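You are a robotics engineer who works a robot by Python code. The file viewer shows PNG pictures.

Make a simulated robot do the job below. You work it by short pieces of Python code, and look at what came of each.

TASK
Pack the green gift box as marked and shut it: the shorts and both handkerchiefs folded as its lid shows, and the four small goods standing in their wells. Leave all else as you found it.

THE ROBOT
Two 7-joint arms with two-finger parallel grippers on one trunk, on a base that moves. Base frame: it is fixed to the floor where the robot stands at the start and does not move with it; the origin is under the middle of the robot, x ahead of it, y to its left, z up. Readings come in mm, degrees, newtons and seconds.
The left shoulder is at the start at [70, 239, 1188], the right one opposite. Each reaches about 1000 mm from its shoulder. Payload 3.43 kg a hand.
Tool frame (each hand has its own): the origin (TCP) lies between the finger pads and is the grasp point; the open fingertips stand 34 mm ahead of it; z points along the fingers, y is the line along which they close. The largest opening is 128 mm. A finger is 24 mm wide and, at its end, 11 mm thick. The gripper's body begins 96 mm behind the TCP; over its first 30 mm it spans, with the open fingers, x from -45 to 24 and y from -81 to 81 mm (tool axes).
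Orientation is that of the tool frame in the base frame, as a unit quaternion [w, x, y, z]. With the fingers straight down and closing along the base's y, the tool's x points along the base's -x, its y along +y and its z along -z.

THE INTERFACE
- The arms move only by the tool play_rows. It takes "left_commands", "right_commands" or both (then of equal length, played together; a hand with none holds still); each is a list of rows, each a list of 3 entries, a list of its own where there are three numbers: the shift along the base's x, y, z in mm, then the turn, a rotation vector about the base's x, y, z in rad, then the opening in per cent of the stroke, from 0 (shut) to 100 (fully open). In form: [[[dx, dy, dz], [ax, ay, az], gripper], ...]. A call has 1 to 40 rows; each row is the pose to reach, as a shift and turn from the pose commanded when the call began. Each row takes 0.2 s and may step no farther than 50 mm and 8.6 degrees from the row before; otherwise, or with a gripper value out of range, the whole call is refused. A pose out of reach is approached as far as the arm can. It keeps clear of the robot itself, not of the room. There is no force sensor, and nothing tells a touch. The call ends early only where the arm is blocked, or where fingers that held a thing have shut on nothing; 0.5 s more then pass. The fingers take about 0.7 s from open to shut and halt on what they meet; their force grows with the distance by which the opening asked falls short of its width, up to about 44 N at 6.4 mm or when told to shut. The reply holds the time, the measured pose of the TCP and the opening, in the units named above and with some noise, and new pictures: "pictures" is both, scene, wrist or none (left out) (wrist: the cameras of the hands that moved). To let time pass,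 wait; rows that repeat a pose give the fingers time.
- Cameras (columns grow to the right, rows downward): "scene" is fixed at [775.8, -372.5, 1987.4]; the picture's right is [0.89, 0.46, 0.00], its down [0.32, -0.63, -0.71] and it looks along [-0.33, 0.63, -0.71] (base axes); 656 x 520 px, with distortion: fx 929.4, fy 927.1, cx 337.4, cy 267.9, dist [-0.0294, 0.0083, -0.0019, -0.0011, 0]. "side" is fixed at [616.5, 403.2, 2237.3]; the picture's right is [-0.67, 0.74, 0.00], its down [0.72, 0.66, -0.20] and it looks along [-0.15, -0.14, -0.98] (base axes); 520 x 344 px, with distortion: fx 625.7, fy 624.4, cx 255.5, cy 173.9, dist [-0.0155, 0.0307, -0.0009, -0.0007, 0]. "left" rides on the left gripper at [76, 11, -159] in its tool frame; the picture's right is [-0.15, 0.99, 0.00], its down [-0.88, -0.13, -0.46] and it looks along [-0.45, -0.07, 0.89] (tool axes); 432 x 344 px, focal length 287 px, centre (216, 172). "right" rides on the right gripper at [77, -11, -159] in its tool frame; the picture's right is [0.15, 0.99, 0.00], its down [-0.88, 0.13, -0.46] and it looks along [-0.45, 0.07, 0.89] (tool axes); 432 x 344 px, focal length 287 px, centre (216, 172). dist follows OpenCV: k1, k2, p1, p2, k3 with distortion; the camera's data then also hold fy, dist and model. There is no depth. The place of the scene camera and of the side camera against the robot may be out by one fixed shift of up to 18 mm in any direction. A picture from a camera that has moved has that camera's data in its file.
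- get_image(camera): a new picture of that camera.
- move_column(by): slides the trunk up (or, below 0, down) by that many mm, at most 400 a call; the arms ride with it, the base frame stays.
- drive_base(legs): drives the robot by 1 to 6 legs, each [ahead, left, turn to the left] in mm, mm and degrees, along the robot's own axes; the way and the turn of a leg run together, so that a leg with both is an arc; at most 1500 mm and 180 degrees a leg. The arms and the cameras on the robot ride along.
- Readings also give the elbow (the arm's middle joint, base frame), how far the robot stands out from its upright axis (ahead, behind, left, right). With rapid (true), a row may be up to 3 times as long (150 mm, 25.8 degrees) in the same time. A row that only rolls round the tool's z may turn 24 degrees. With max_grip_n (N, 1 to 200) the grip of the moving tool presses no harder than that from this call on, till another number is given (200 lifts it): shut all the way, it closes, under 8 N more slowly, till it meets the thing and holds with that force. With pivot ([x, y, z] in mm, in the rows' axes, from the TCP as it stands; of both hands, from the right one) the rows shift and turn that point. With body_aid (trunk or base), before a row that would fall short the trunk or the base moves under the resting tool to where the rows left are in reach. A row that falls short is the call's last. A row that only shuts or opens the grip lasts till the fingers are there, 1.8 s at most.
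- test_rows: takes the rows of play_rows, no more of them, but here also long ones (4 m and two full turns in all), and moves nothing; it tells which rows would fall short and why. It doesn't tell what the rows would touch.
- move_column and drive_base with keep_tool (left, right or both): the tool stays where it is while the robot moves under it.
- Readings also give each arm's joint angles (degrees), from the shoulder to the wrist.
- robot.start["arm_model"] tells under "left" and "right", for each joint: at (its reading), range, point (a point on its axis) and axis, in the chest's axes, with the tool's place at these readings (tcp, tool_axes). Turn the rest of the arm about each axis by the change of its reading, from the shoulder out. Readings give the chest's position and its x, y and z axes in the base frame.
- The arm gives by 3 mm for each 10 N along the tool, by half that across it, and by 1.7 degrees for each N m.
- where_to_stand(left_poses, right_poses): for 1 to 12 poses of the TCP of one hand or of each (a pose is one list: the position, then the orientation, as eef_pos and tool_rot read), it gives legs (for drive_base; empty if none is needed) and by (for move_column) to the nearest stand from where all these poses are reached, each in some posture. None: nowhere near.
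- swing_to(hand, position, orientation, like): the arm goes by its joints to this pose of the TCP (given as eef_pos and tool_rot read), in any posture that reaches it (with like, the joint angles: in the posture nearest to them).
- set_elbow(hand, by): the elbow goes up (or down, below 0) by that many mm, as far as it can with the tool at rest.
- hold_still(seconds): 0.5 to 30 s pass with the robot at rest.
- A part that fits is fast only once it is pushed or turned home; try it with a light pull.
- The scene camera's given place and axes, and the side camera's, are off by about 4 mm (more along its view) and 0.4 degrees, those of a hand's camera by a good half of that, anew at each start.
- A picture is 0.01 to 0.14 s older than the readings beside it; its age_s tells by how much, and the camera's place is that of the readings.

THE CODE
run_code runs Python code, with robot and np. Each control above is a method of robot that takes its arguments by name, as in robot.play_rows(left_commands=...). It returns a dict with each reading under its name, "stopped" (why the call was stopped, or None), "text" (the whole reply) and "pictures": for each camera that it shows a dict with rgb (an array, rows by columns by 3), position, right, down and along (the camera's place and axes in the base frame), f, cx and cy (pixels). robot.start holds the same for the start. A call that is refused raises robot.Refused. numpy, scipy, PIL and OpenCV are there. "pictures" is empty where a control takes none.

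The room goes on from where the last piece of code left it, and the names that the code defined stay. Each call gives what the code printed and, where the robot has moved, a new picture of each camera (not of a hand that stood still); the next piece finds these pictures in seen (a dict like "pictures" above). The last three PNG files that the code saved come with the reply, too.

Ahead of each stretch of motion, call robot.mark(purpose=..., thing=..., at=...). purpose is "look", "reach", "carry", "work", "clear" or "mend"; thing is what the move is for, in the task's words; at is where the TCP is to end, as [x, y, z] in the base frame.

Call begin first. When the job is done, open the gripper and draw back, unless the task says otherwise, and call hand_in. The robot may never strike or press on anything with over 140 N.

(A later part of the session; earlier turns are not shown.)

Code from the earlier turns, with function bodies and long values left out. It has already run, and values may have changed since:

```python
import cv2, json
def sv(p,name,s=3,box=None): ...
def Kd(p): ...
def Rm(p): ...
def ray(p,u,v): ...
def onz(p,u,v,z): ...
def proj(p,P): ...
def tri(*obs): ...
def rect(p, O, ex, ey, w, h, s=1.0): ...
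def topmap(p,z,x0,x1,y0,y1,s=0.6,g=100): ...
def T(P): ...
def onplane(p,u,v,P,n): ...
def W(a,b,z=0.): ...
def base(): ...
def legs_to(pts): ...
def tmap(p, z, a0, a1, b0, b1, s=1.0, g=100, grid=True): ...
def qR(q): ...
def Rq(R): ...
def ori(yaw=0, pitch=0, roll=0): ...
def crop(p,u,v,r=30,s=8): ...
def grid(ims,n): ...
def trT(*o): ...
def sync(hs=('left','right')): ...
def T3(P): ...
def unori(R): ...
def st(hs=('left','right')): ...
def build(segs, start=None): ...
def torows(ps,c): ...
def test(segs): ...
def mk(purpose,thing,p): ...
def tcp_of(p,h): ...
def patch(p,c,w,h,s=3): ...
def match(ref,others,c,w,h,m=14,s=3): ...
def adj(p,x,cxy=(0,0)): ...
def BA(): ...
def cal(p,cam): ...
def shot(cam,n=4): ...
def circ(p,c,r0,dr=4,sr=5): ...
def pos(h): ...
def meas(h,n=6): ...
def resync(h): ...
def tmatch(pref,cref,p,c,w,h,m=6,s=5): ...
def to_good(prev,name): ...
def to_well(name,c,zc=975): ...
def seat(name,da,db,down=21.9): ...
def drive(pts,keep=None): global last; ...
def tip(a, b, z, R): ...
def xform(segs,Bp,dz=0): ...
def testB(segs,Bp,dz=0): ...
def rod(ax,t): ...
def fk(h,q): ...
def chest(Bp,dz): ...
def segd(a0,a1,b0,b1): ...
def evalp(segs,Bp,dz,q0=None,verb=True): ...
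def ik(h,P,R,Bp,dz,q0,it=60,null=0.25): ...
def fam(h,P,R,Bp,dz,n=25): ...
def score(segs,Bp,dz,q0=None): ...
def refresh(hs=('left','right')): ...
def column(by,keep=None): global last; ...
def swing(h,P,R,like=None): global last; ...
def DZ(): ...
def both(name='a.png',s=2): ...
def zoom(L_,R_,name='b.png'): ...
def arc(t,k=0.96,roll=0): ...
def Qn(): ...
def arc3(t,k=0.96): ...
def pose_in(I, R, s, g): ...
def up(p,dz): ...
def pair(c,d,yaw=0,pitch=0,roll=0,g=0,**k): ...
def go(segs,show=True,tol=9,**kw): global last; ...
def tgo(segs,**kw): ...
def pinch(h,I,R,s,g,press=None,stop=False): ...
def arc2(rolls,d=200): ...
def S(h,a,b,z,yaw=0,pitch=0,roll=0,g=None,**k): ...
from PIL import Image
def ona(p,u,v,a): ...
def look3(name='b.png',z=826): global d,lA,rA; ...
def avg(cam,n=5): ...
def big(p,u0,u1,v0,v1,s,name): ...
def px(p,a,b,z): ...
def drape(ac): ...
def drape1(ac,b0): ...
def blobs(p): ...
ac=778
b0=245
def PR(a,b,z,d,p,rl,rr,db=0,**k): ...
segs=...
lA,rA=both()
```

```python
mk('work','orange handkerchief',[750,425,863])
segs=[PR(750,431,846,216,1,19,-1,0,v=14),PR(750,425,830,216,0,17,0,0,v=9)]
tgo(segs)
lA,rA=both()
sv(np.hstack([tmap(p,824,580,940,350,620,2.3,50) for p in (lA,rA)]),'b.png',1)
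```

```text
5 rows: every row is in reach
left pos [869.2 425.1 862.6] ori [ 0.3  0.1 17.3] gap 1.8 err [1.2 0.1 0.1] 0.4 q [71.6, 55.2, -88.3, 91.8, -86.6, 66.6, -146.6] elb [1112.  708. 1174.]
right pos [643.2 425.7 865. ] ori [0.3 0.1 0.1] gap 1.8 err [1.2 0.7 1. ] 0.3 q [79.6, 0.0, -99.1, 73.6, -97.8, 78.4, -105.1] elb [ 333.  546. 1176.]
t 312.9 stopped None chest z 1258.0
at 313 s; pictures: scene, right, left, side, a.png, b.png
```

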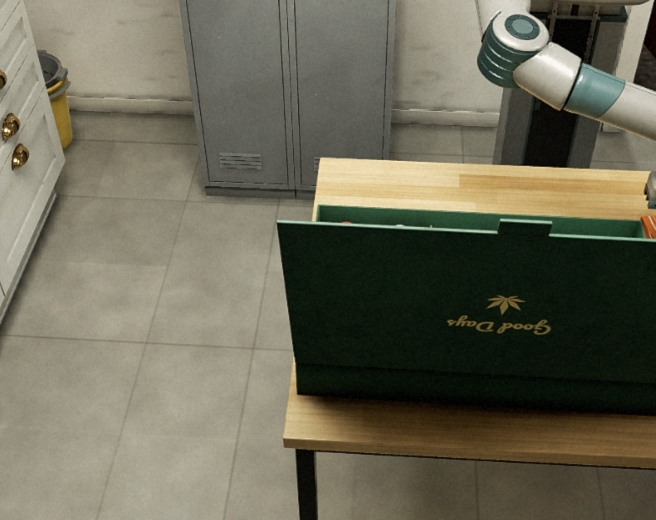

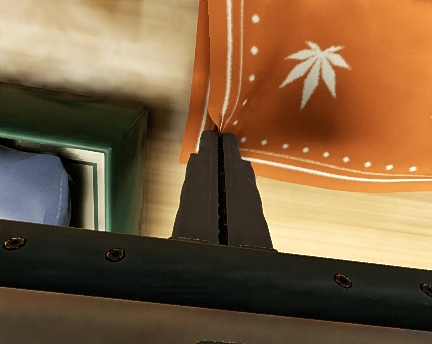

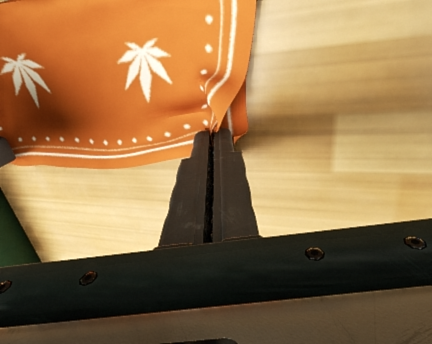

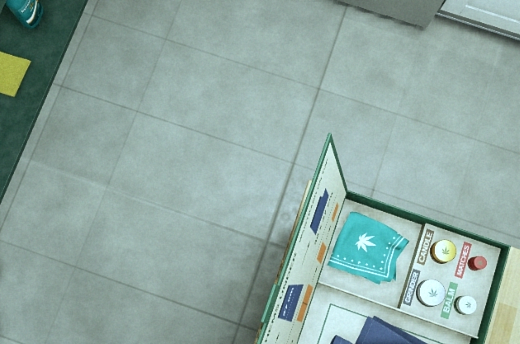

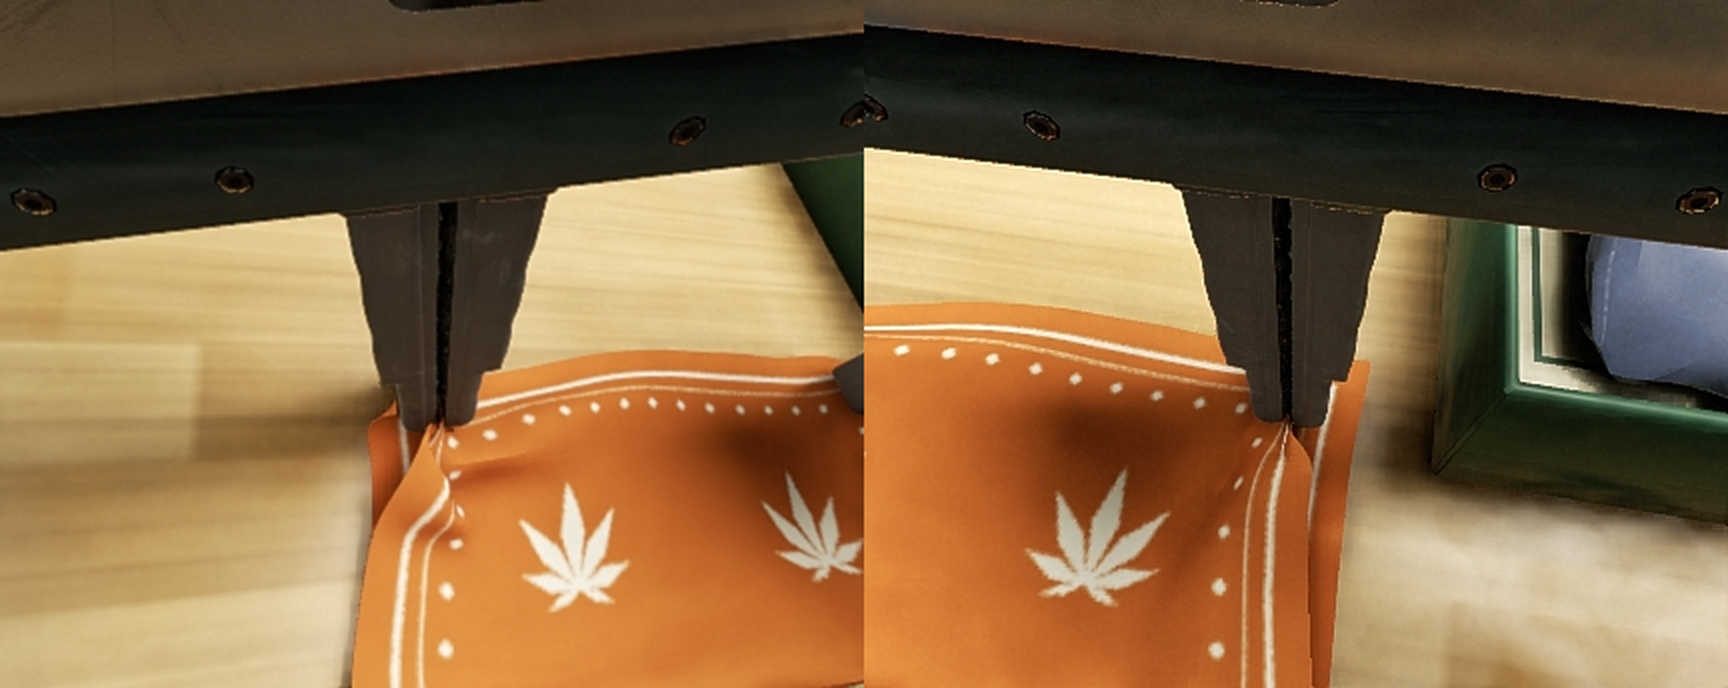

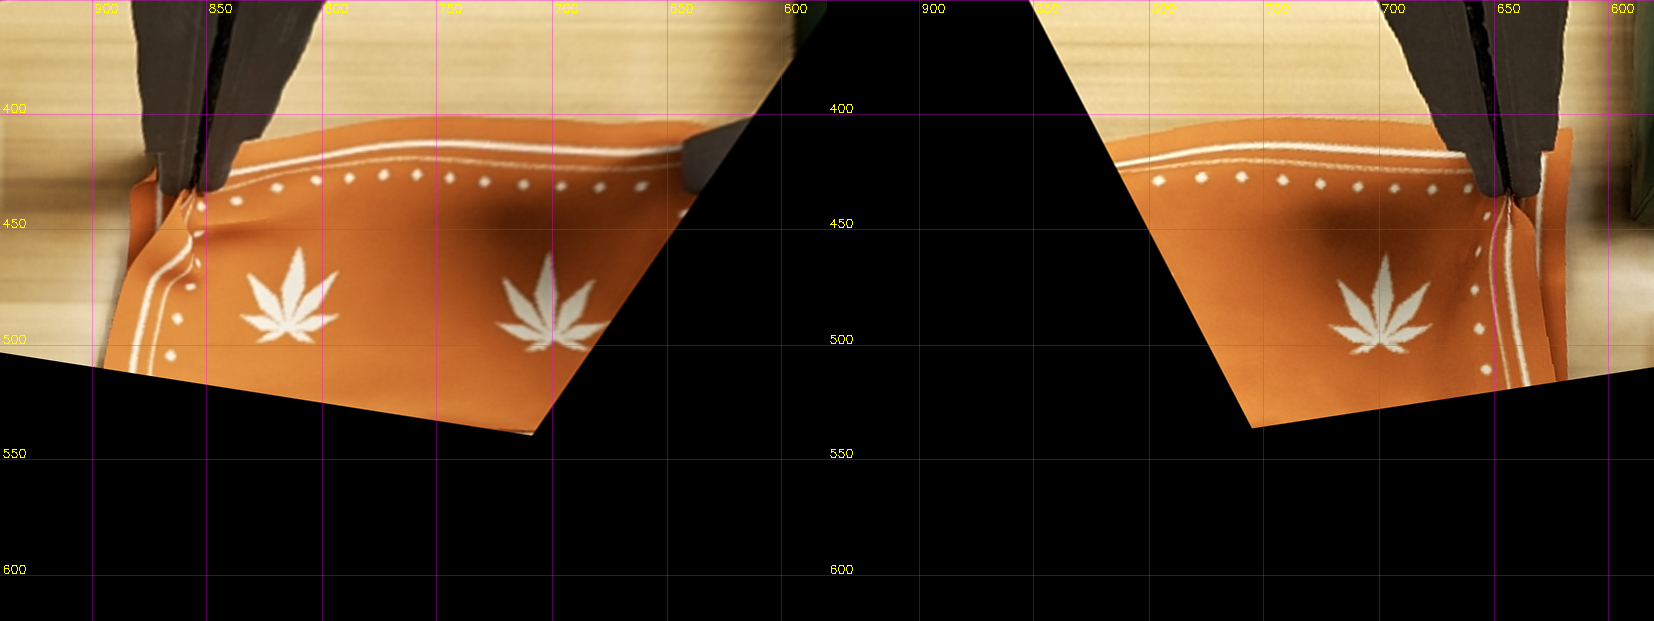

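```python
mk('clear','orange handkerchief',[750,470,950])
Rl=ori(0,0,10);Rr=ori(0,0,2)
pl=pose_in([857,425,829],Rl,-1,22); pr=pose_in([643,425,829],Rr,+1,19)
go([dict(l=pl,r=pr,n=3)])
segs=[dict(l=up(pl,28),r=up(pr,28),v=12),{**S('l',915,460,915,0,0,28,50),**S('r',680,455,900,0,0,0,40),'v':28},{**S('l',985,520,960,0,0,42,90),**S('r',752,472,915,0,0,0,60),'v':30}]
tgo(segs)
lA,rA=avg('left',3),avg('right',3)
sv(np.hstack([p['rgb'][::-1,::-1] for p in (lA,rA)]),'a.png',2)
sv(np.hstack([tmap(p,824,580,940,350,620,2.3,50) for p in (lA,rA)]),'b.png',1)
```

```text
left pos [874.8 424.8 860.8] ori [-0. -0. 10.] gap 21.6 err [ 1.1 -0.2  0.2] 0.0 q [75.0, 53.6, -92.5, 93.4, -92.2, 69.5, -141.0] elb [1105.  696. 1184.]
right pos [635.4 425.4 864.1] ori [ 0.3 -0.1  1.8] gap 19.3 err [0.7 0.4 0.8] 0.3 q [80.0, 0.0, -99.7, 73.6, -97.6, 79.6, -105.1] elb [ 332.  545. 1178.]
t 314.2 stopped None chest z 1257.1
11 rows: every row is in reach
left pos [1009.2  520.   985.7] ori [-0.1  0.  42. ] gap 89.9 err [ 1.5 -0.   0.4] 0.1 q [35.6, 73.2, -34.1, 89.4, -62.4, 85.8, -172.0] elb [1184.  862. 1159.]
right pos [753.5 472.5 949.8] ori [-0.   0.1  0.2] gap 60.3 err [1.5 0.5 0.8] 0.2 q [85.4, -12.4, -95.1, 69.3, -93.1, 84.5, -98.0] elb [ 424.  557. 1222.]
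t 317.8 stopped None chest z 1257.9
at 318 s; pictures: scene, right, left, side, a.png, b.png
```

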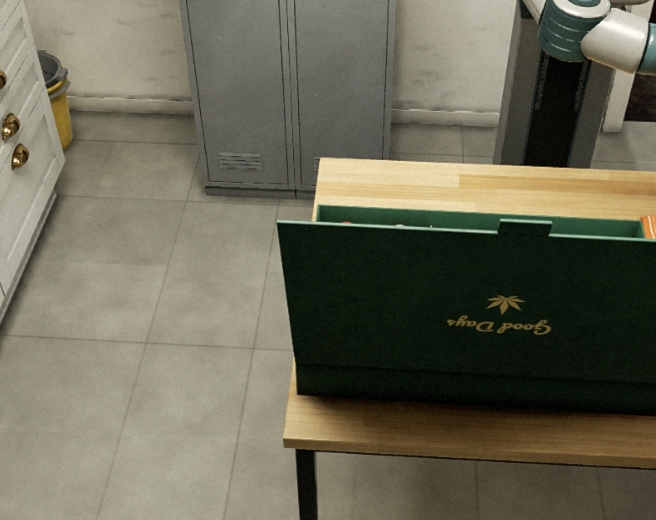

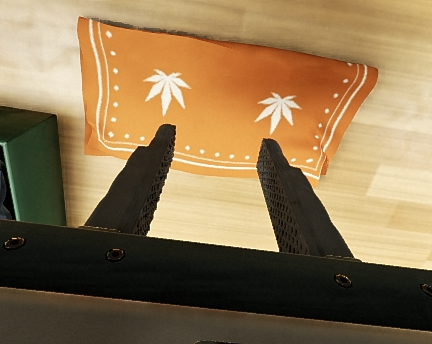

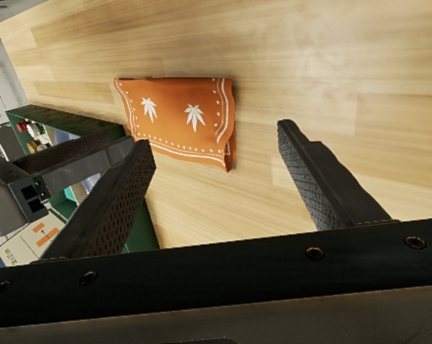

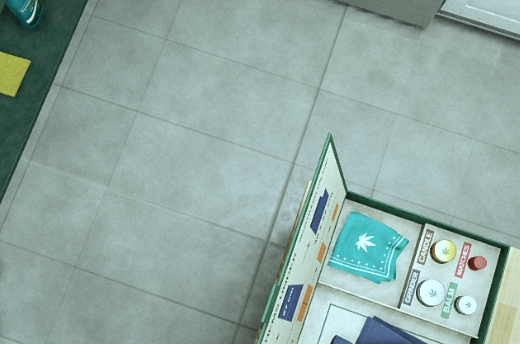

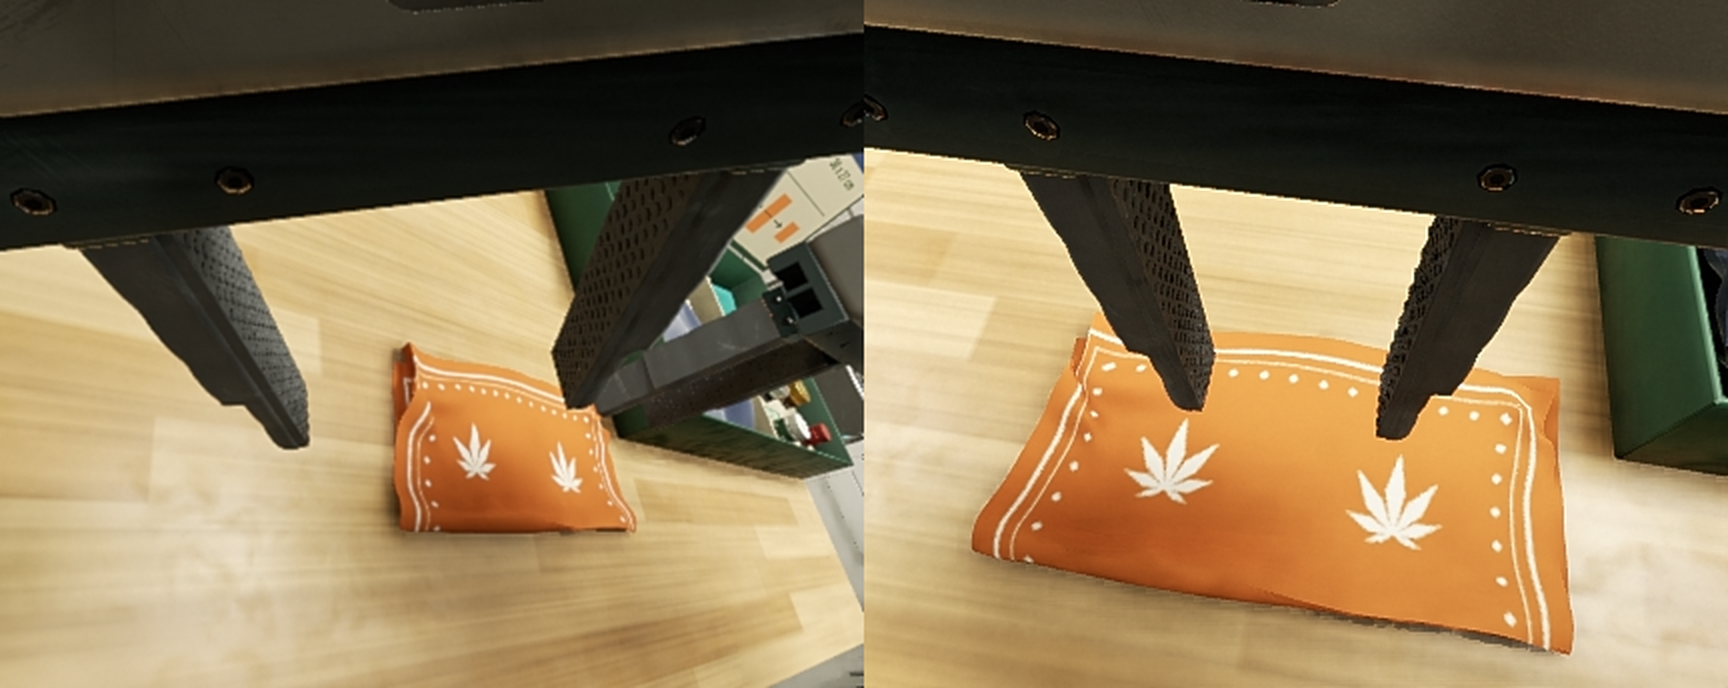

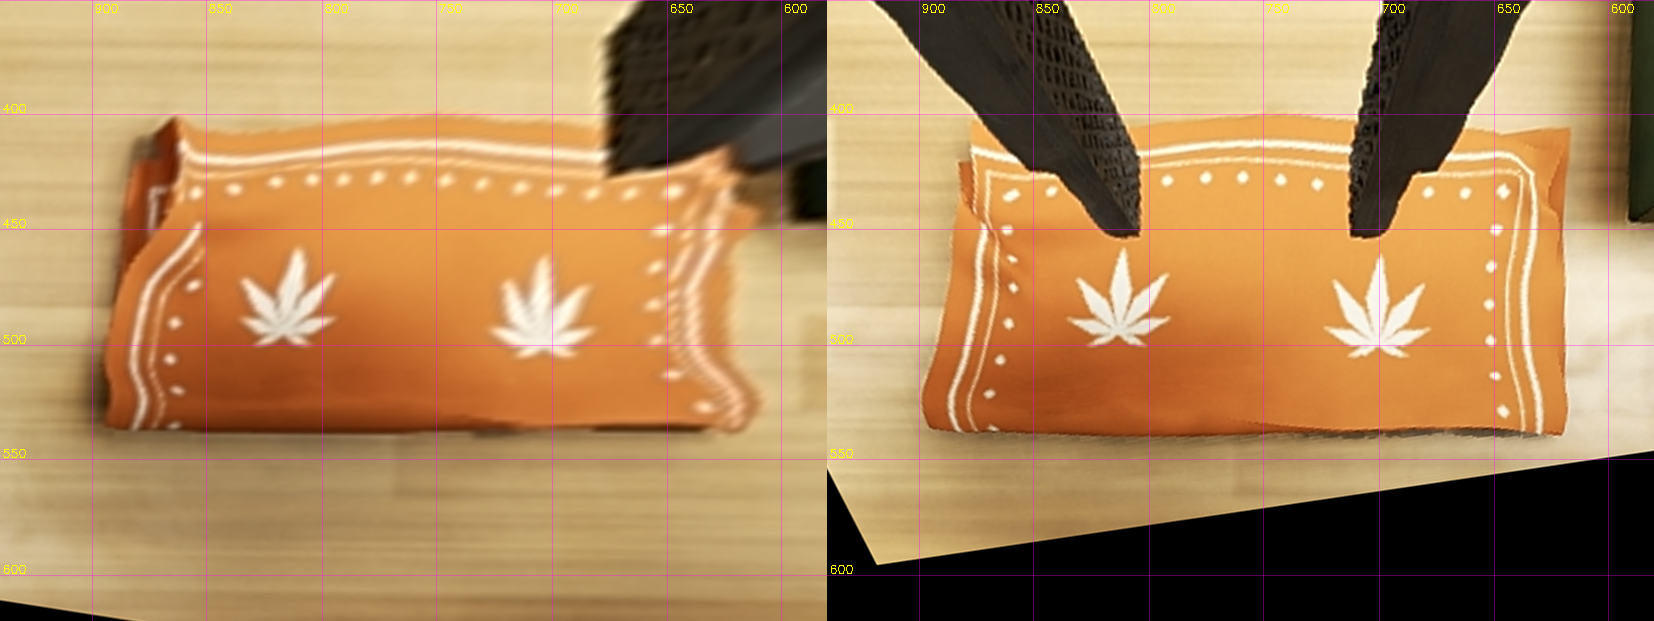

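```python
Ry=ori(-3,0,0); Pm=tip(754,470,819.7,Ry)
mk('reach','orange handkerchief',Pm)
tgo([dict(r=(Pm+[0,0,12],Ry,58),v=22),dict(r=(Pm,Ry,58),v=5)])
r0,l0=shot('right',1),shot('left',1)
mk('work','orange handkerchief',Pm)
go([dict(r=(Pm,Ry,30),n=4)])
r1,l1=shot('right',1),shot('left',1)
sv(np.hstack([p['rgb'][::-1,::-1] for p in (r0,r1)]),'a.png',2)
sv(np.hstack([tmap(p,823,580,940,350,620,2.3,50) for p in (l0,l1)]),'b.png',1)
sv(np.hstack([tmap(p,823,580,940,350,620,2.3,50) for p in (r0,r1)]),'c.png',1)
```

```text
7 rows: every row is in reach
right pos [754.9 470.5 855.5] ori [-2.7  0.2  0. ] gap 57.3 err [0.9 0.5 1.8] 0.4 q [77.8, -14.0, -100.2, 63.4, -97.9, 78.1, -98.0] elb [ 434.  569. 1167.]
t 319.6 stopped None chest z 1258.0
right pos [755.1 470.  855.6] ori [-2.8 -0.   0. ] gap 27.6 err [1.1 0.  1.9] 0.2 q [77.8, -14.1, -100.1, 62.9, -97.7, 78.2, -98.4] elb [ 435.  569. 1166.]
t 321.4 stopped None chest z 1257.9
at 321 s; pictures: scene, right, side, a.png, b.png, c.png
```

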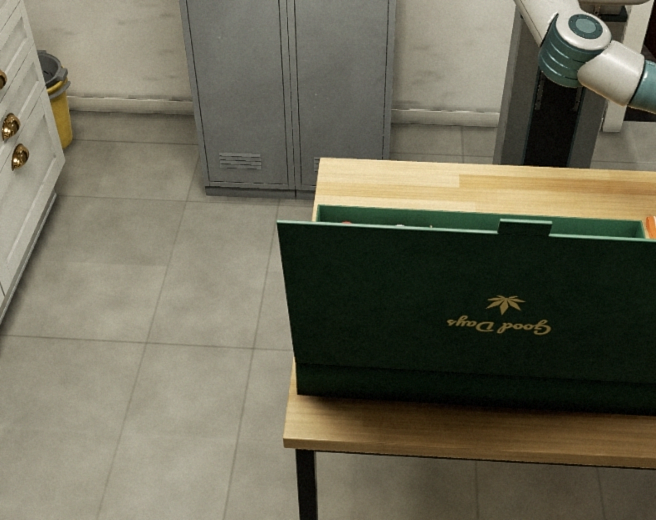

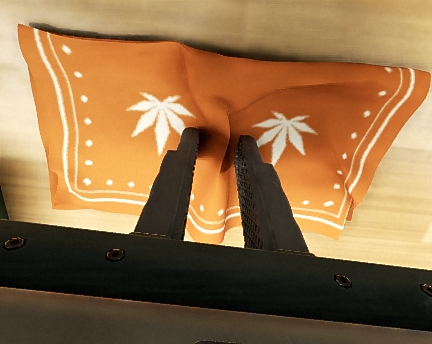

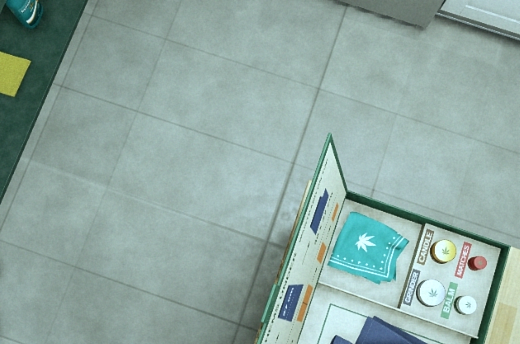

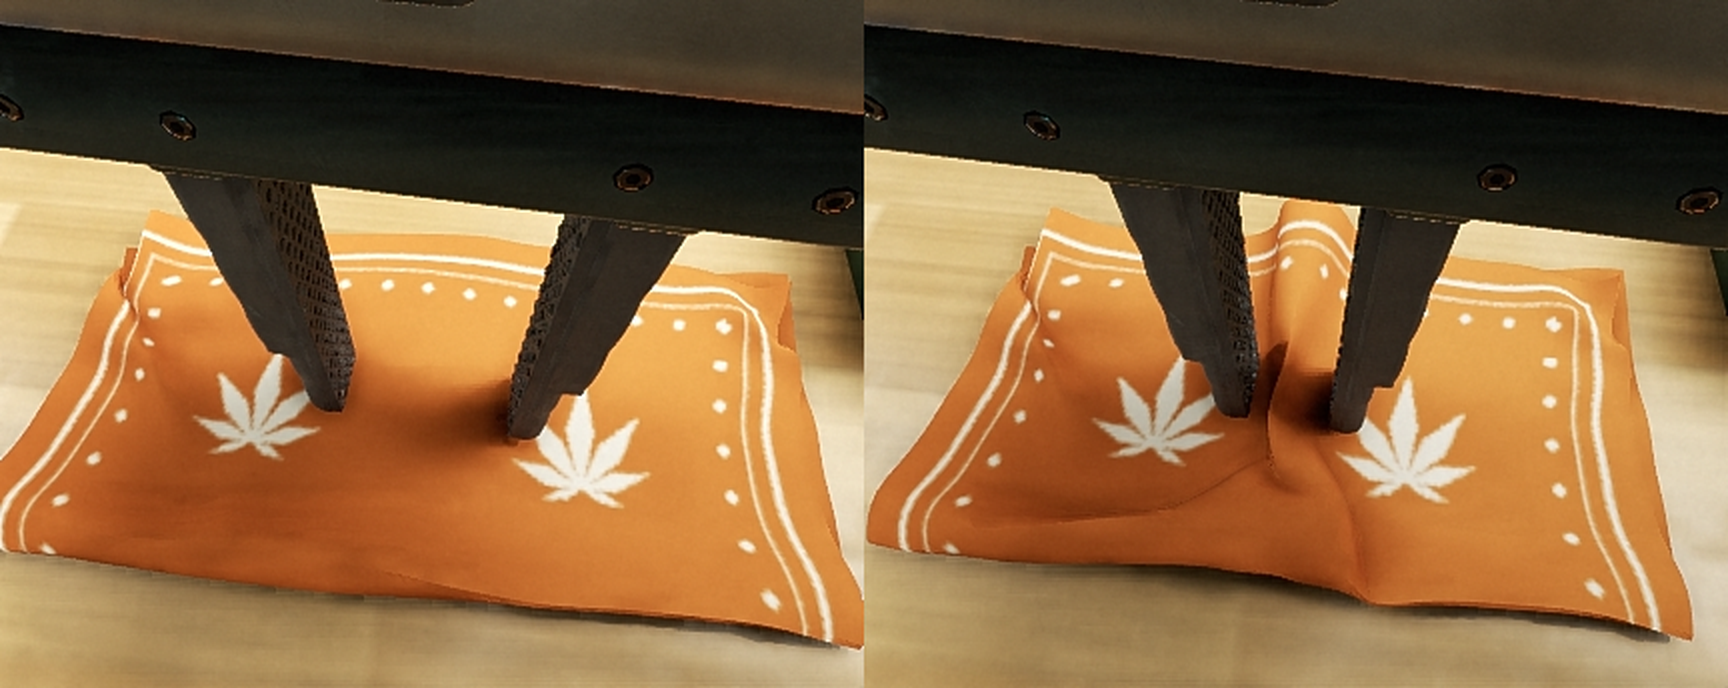

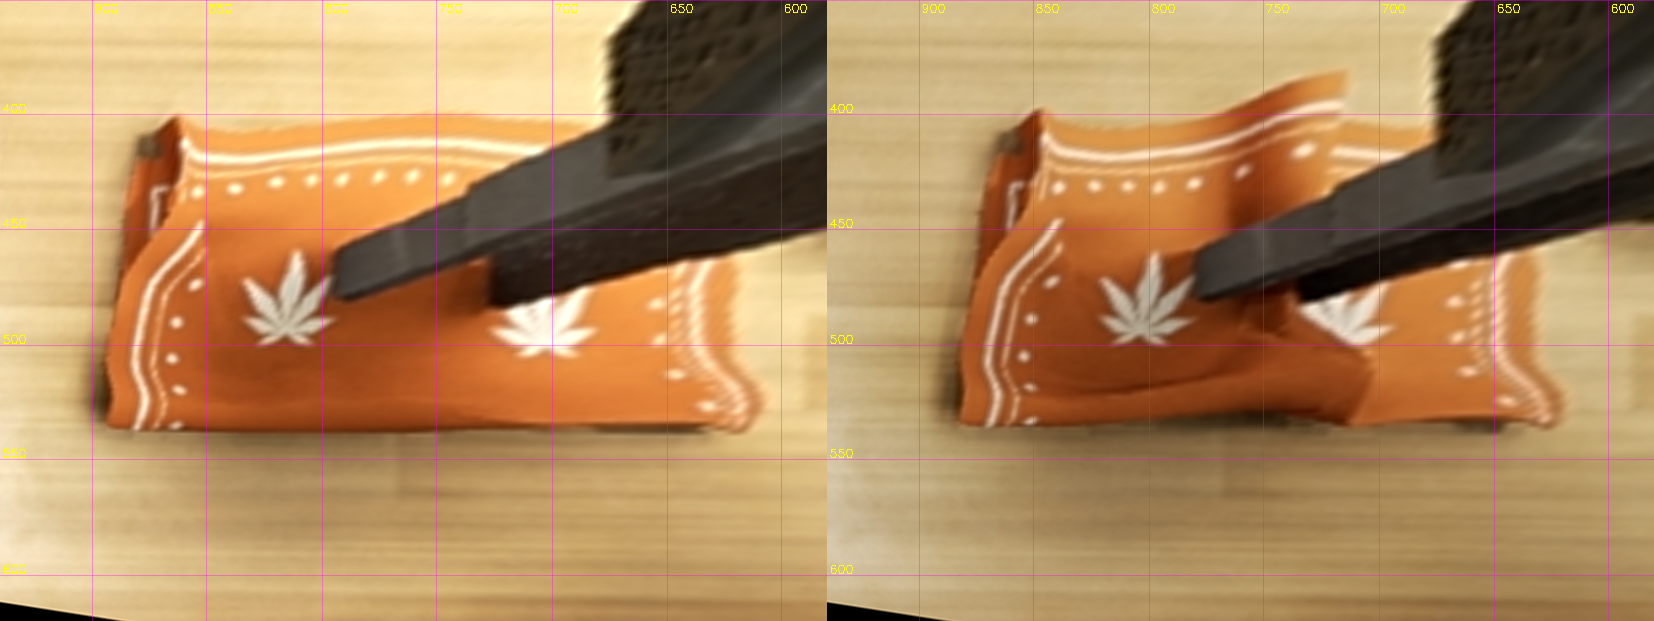

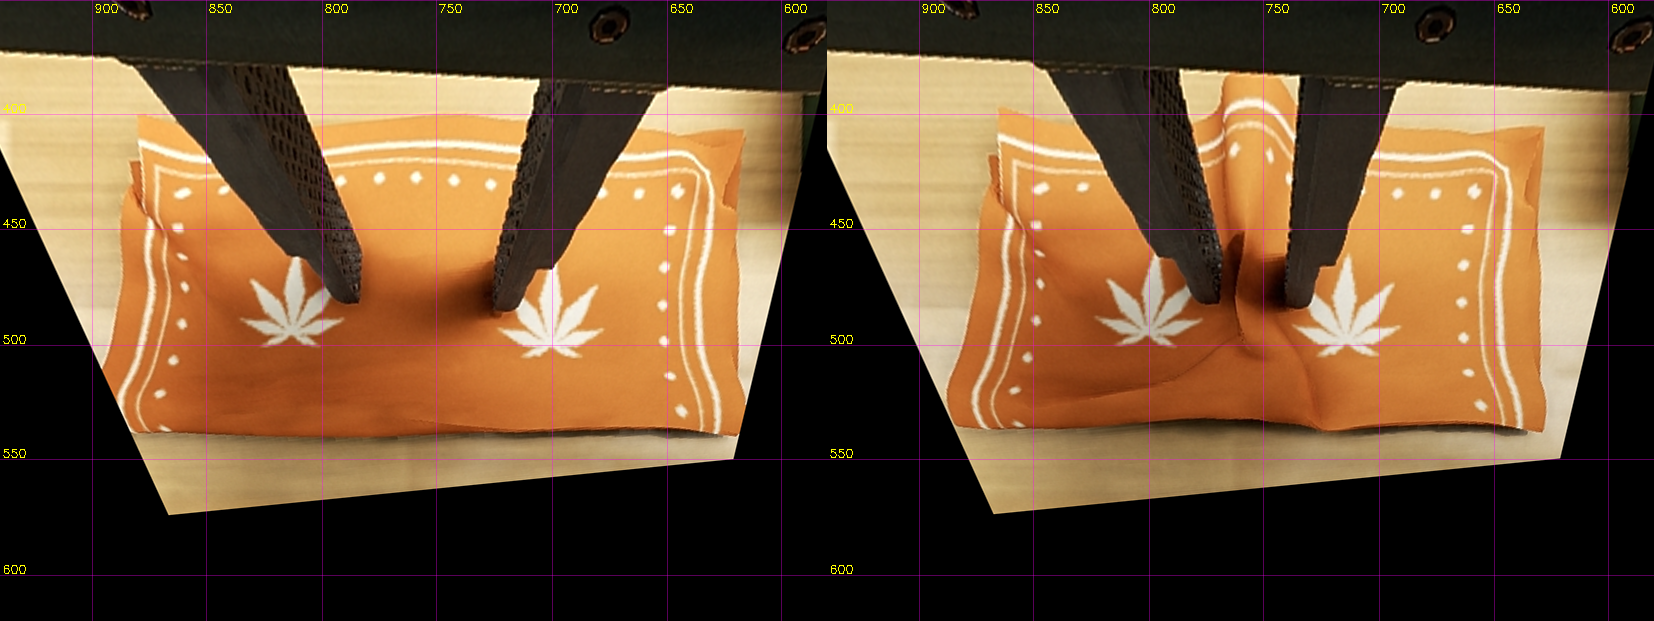

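```python
go([dict(r=(Pm,Ry,8),n=3),dict(r=(Pm,Ry,0))])
r0=shot('right',1)
mk('work','orange handkerchief',[745,470,1075])
go([S('r',754,470,862,-3,0,0,0,v=14)])
r1,l1=shot('right',1),shot('left',1)
sv(np.hstack([p['rgb'][::-1,::-1] for p in (r0,r1)]),'b.png',2)
big(l1,60,260,50,210,5,'c.png')
```

```text
right pos [755.4 470.  855.7] ori [-2.9 -0.2 -0. ] gap 2.5 err [ 1.4 -0.   2. ] 0.2 q [77.7, -14.2, -100.0, 62.7, -97.5, 78.3, -98.5] elb [ 437.  570. 1166.]
t 323.2 stopped None chest z 1257.9
right pos [754.8 470.1 897.2] ori [-2.9 -0.2 -0. ] gap 2.5 err [0.8 0.1 1.2] 0.2 q [81.2, -13.3, -98.0, 65.9, -95.5, 81.0, -97.0] elb [ 430.  562. 1191.]
t 324.6 stopped None chest z 1257.9
at 325 s; pictures: scene, right, side, b.png, c.png
```

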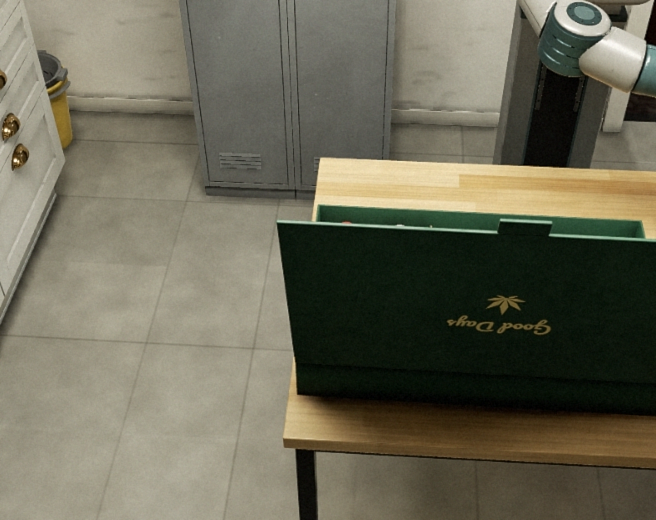

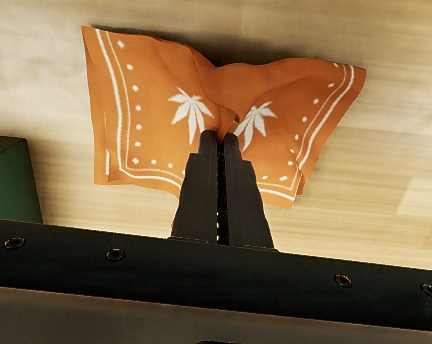

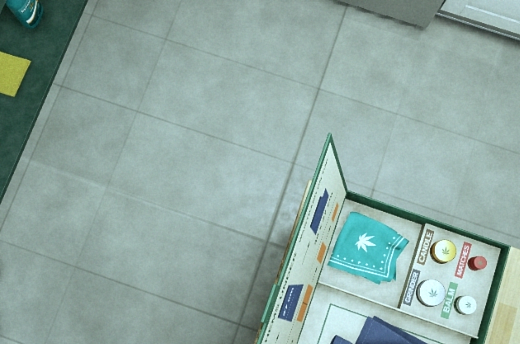

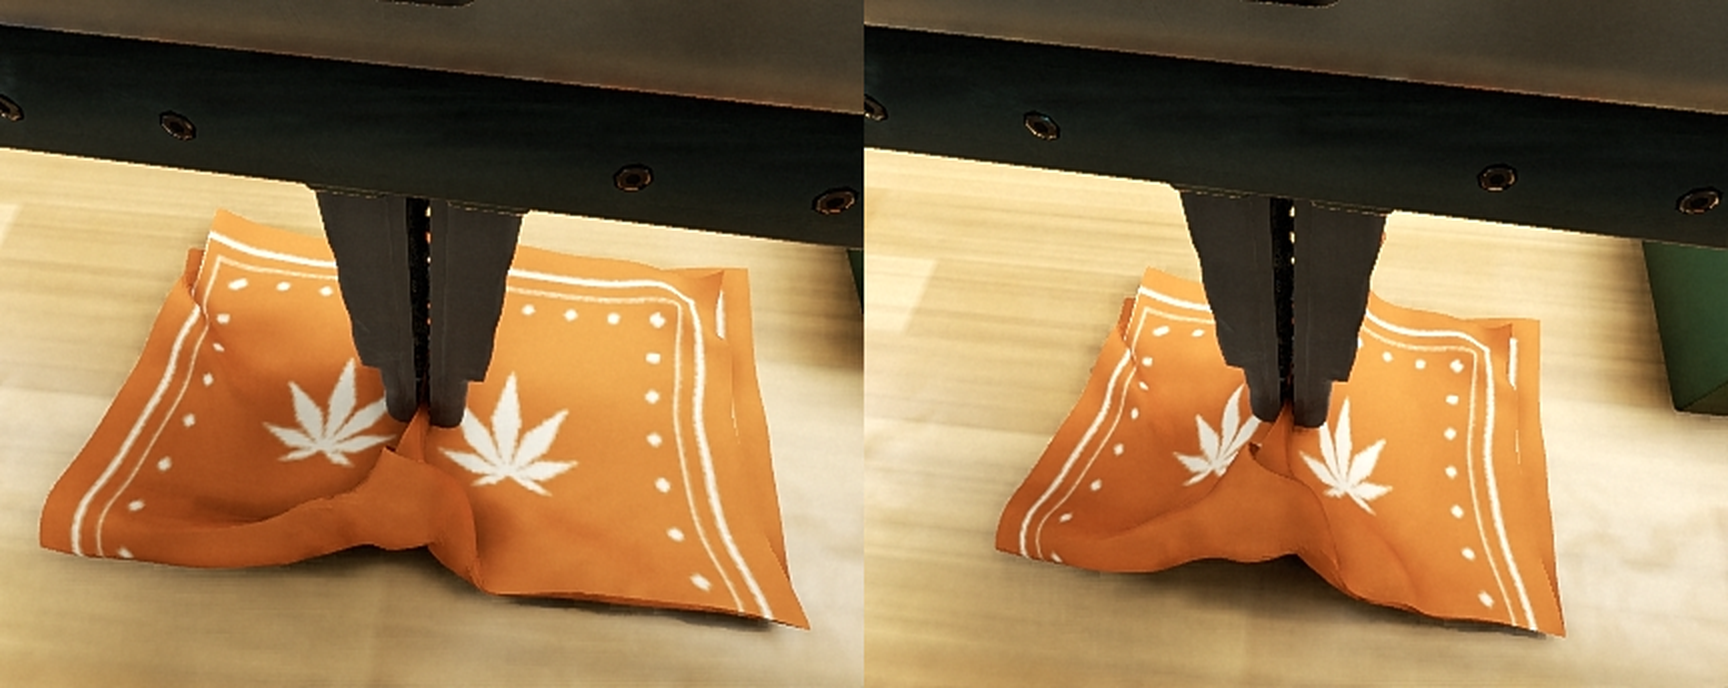

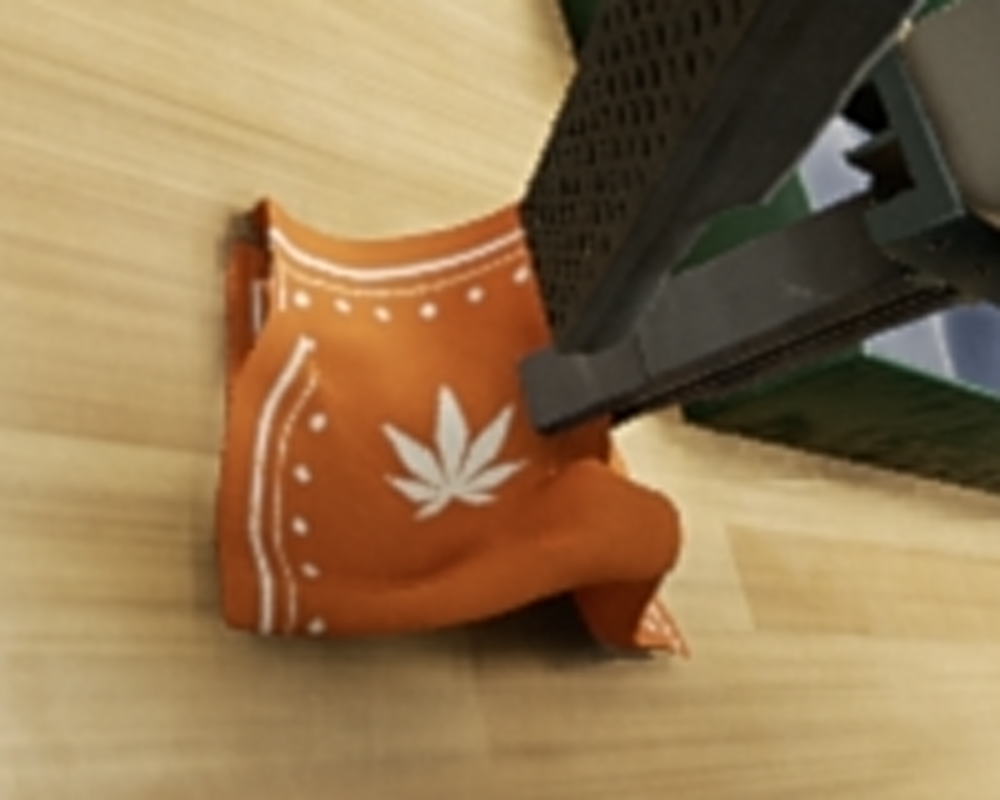

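```python
go([S('r',754,470,905,-3,0,0,0,v=15)],show=False)
r1,l1=shot('right',1),shot('left',1)
go([S('r',750,470,975,-2,3,0,0,v=18)])
lA,rA=avg('left',3),avg('right',3)
sv(np.hstack([p['rgb'][::-1,::-1] for p in (r1,rA)]),'a.png',2)
big(lA,0,260,30,230,5,'b.png')
big(l1,0,260,30,230,4,'c.png')
```

```text
right pos [ 750.8  472.1 1009.7] ori [-2.1  2.9  0.2] gap 2.5 err [0.7 0.4 0.7] 0.3 q [90.9, -11.4, -92.8, 73.2, -91.4, 87.2, -93.2] elb [ 416.  553. 1263.]
t 327.5 stopped None chest z 1257.9
at 328 s; pictures: scene, right, side, a.png, b.png, c.png
```

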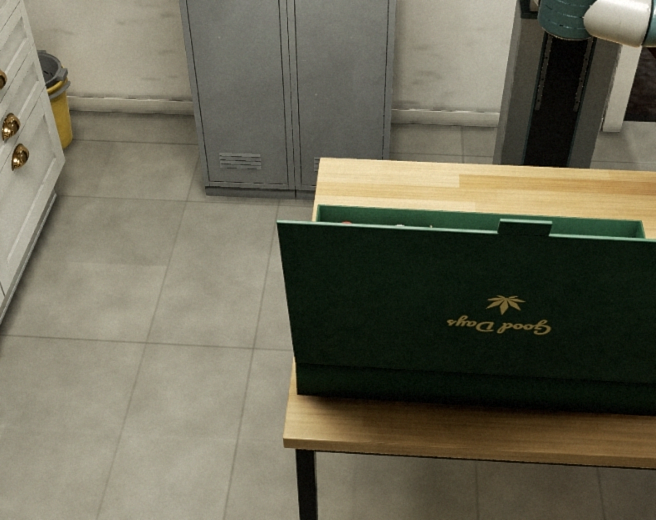

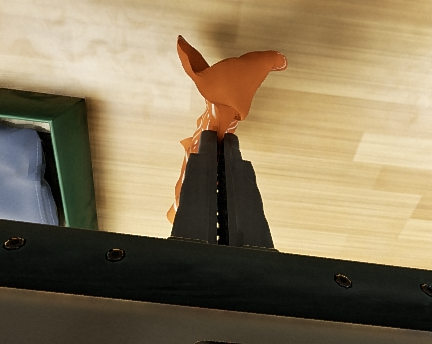

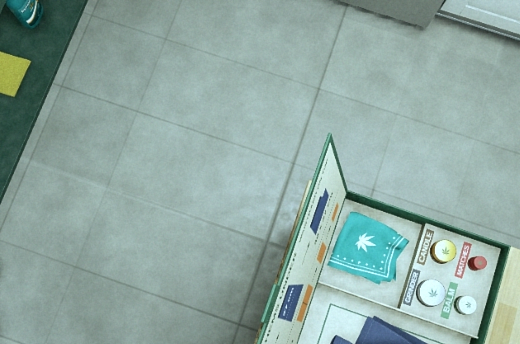

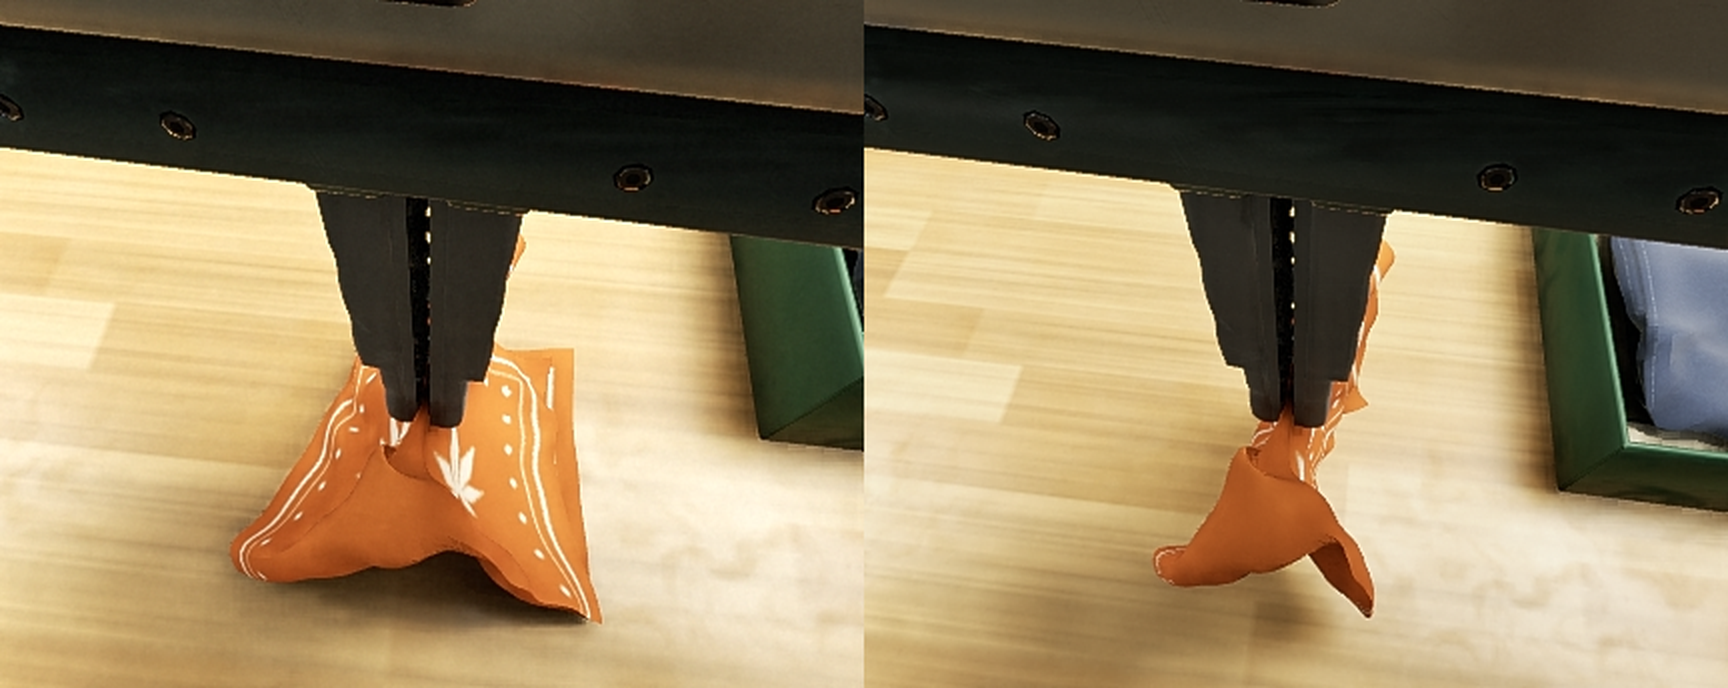

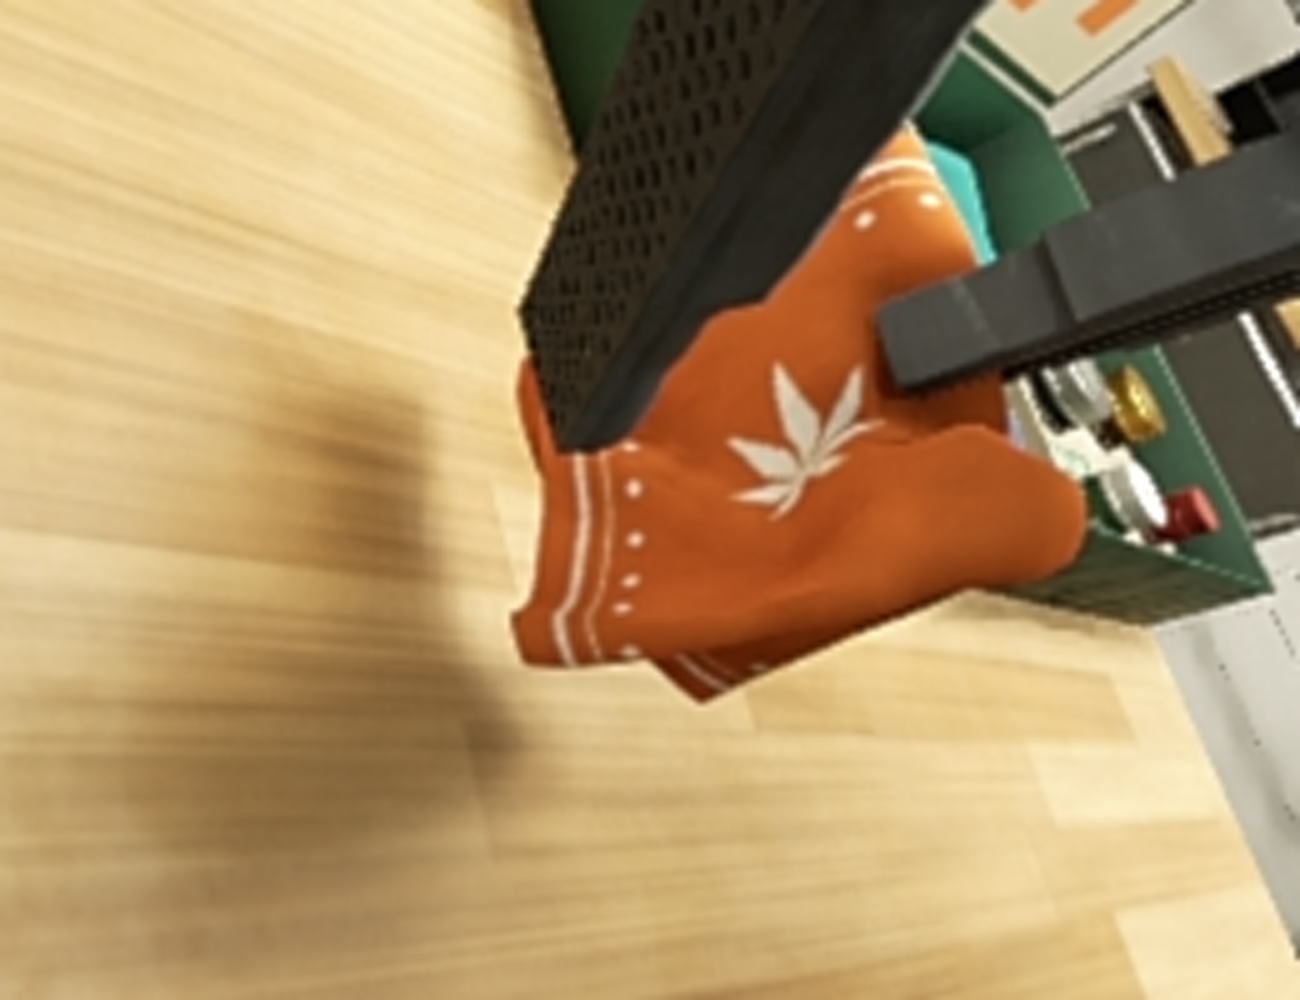

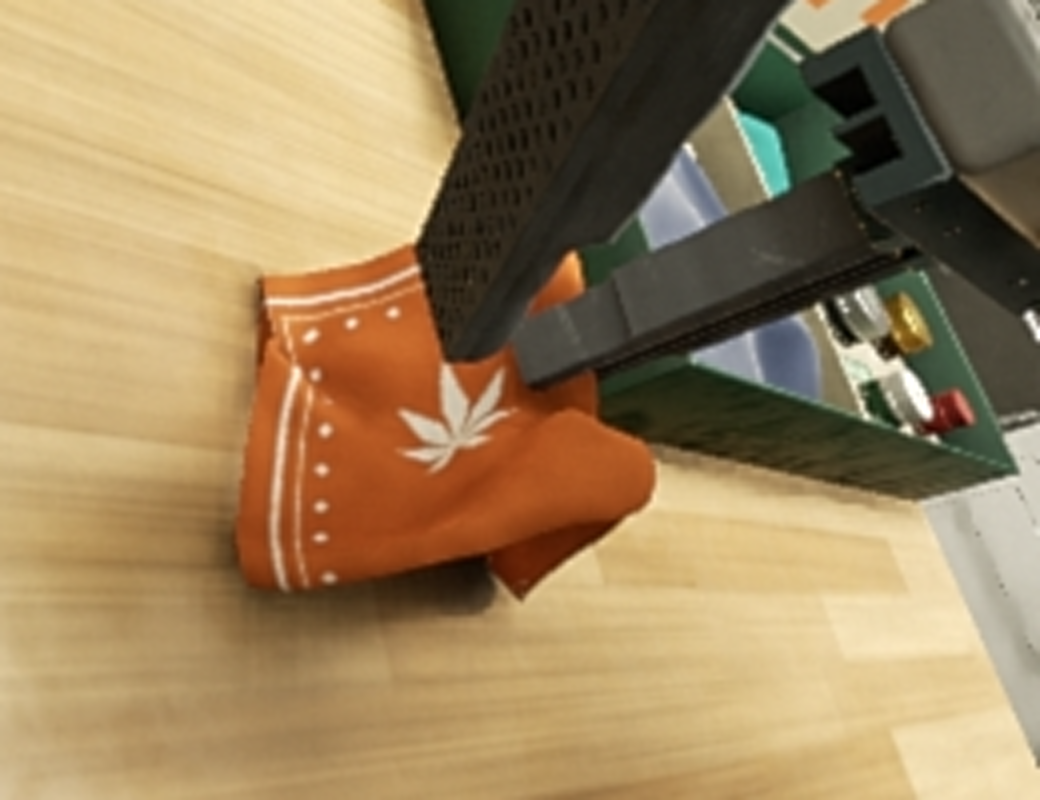

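```python
wall=[S('r',60,215,1050,0,8,0),S('r',-52,176,1030,0,8,0),S('r',-52,176,978,0,8,3),S('r',45,176,950,0,5,15),S('r',105,176,895,0,3,25),S('r',150,176,850,0,2,30)]
for Bp in [(420,925,-90),(380,925,-90),(360,910,-90),(340,900,-90)]:
    print(Bp,score(wall,Bp,DZ(),Qn()))
s=avg('scene',4); d=avg('side',4)
sv(s['rgb'][190:430,260:656],'a.png',4)
Image.fromarray(cv2.resize(d['rgb'][110:344,230:400],None,fx=5,fy=5,interpolation=cv2.INTER_CUBIC)).save('b.png')
```

```text
(420, 925, -90) ((9, 'r7'), 999)
(380, 925, -90) ((14, 'r7'), 999)
(360, 910, -90) ((19, 'r7'), 999)
(340, 900, -90) ((23, 'r7'), 999)
at 328 s; pictures: a.png, b.png
```

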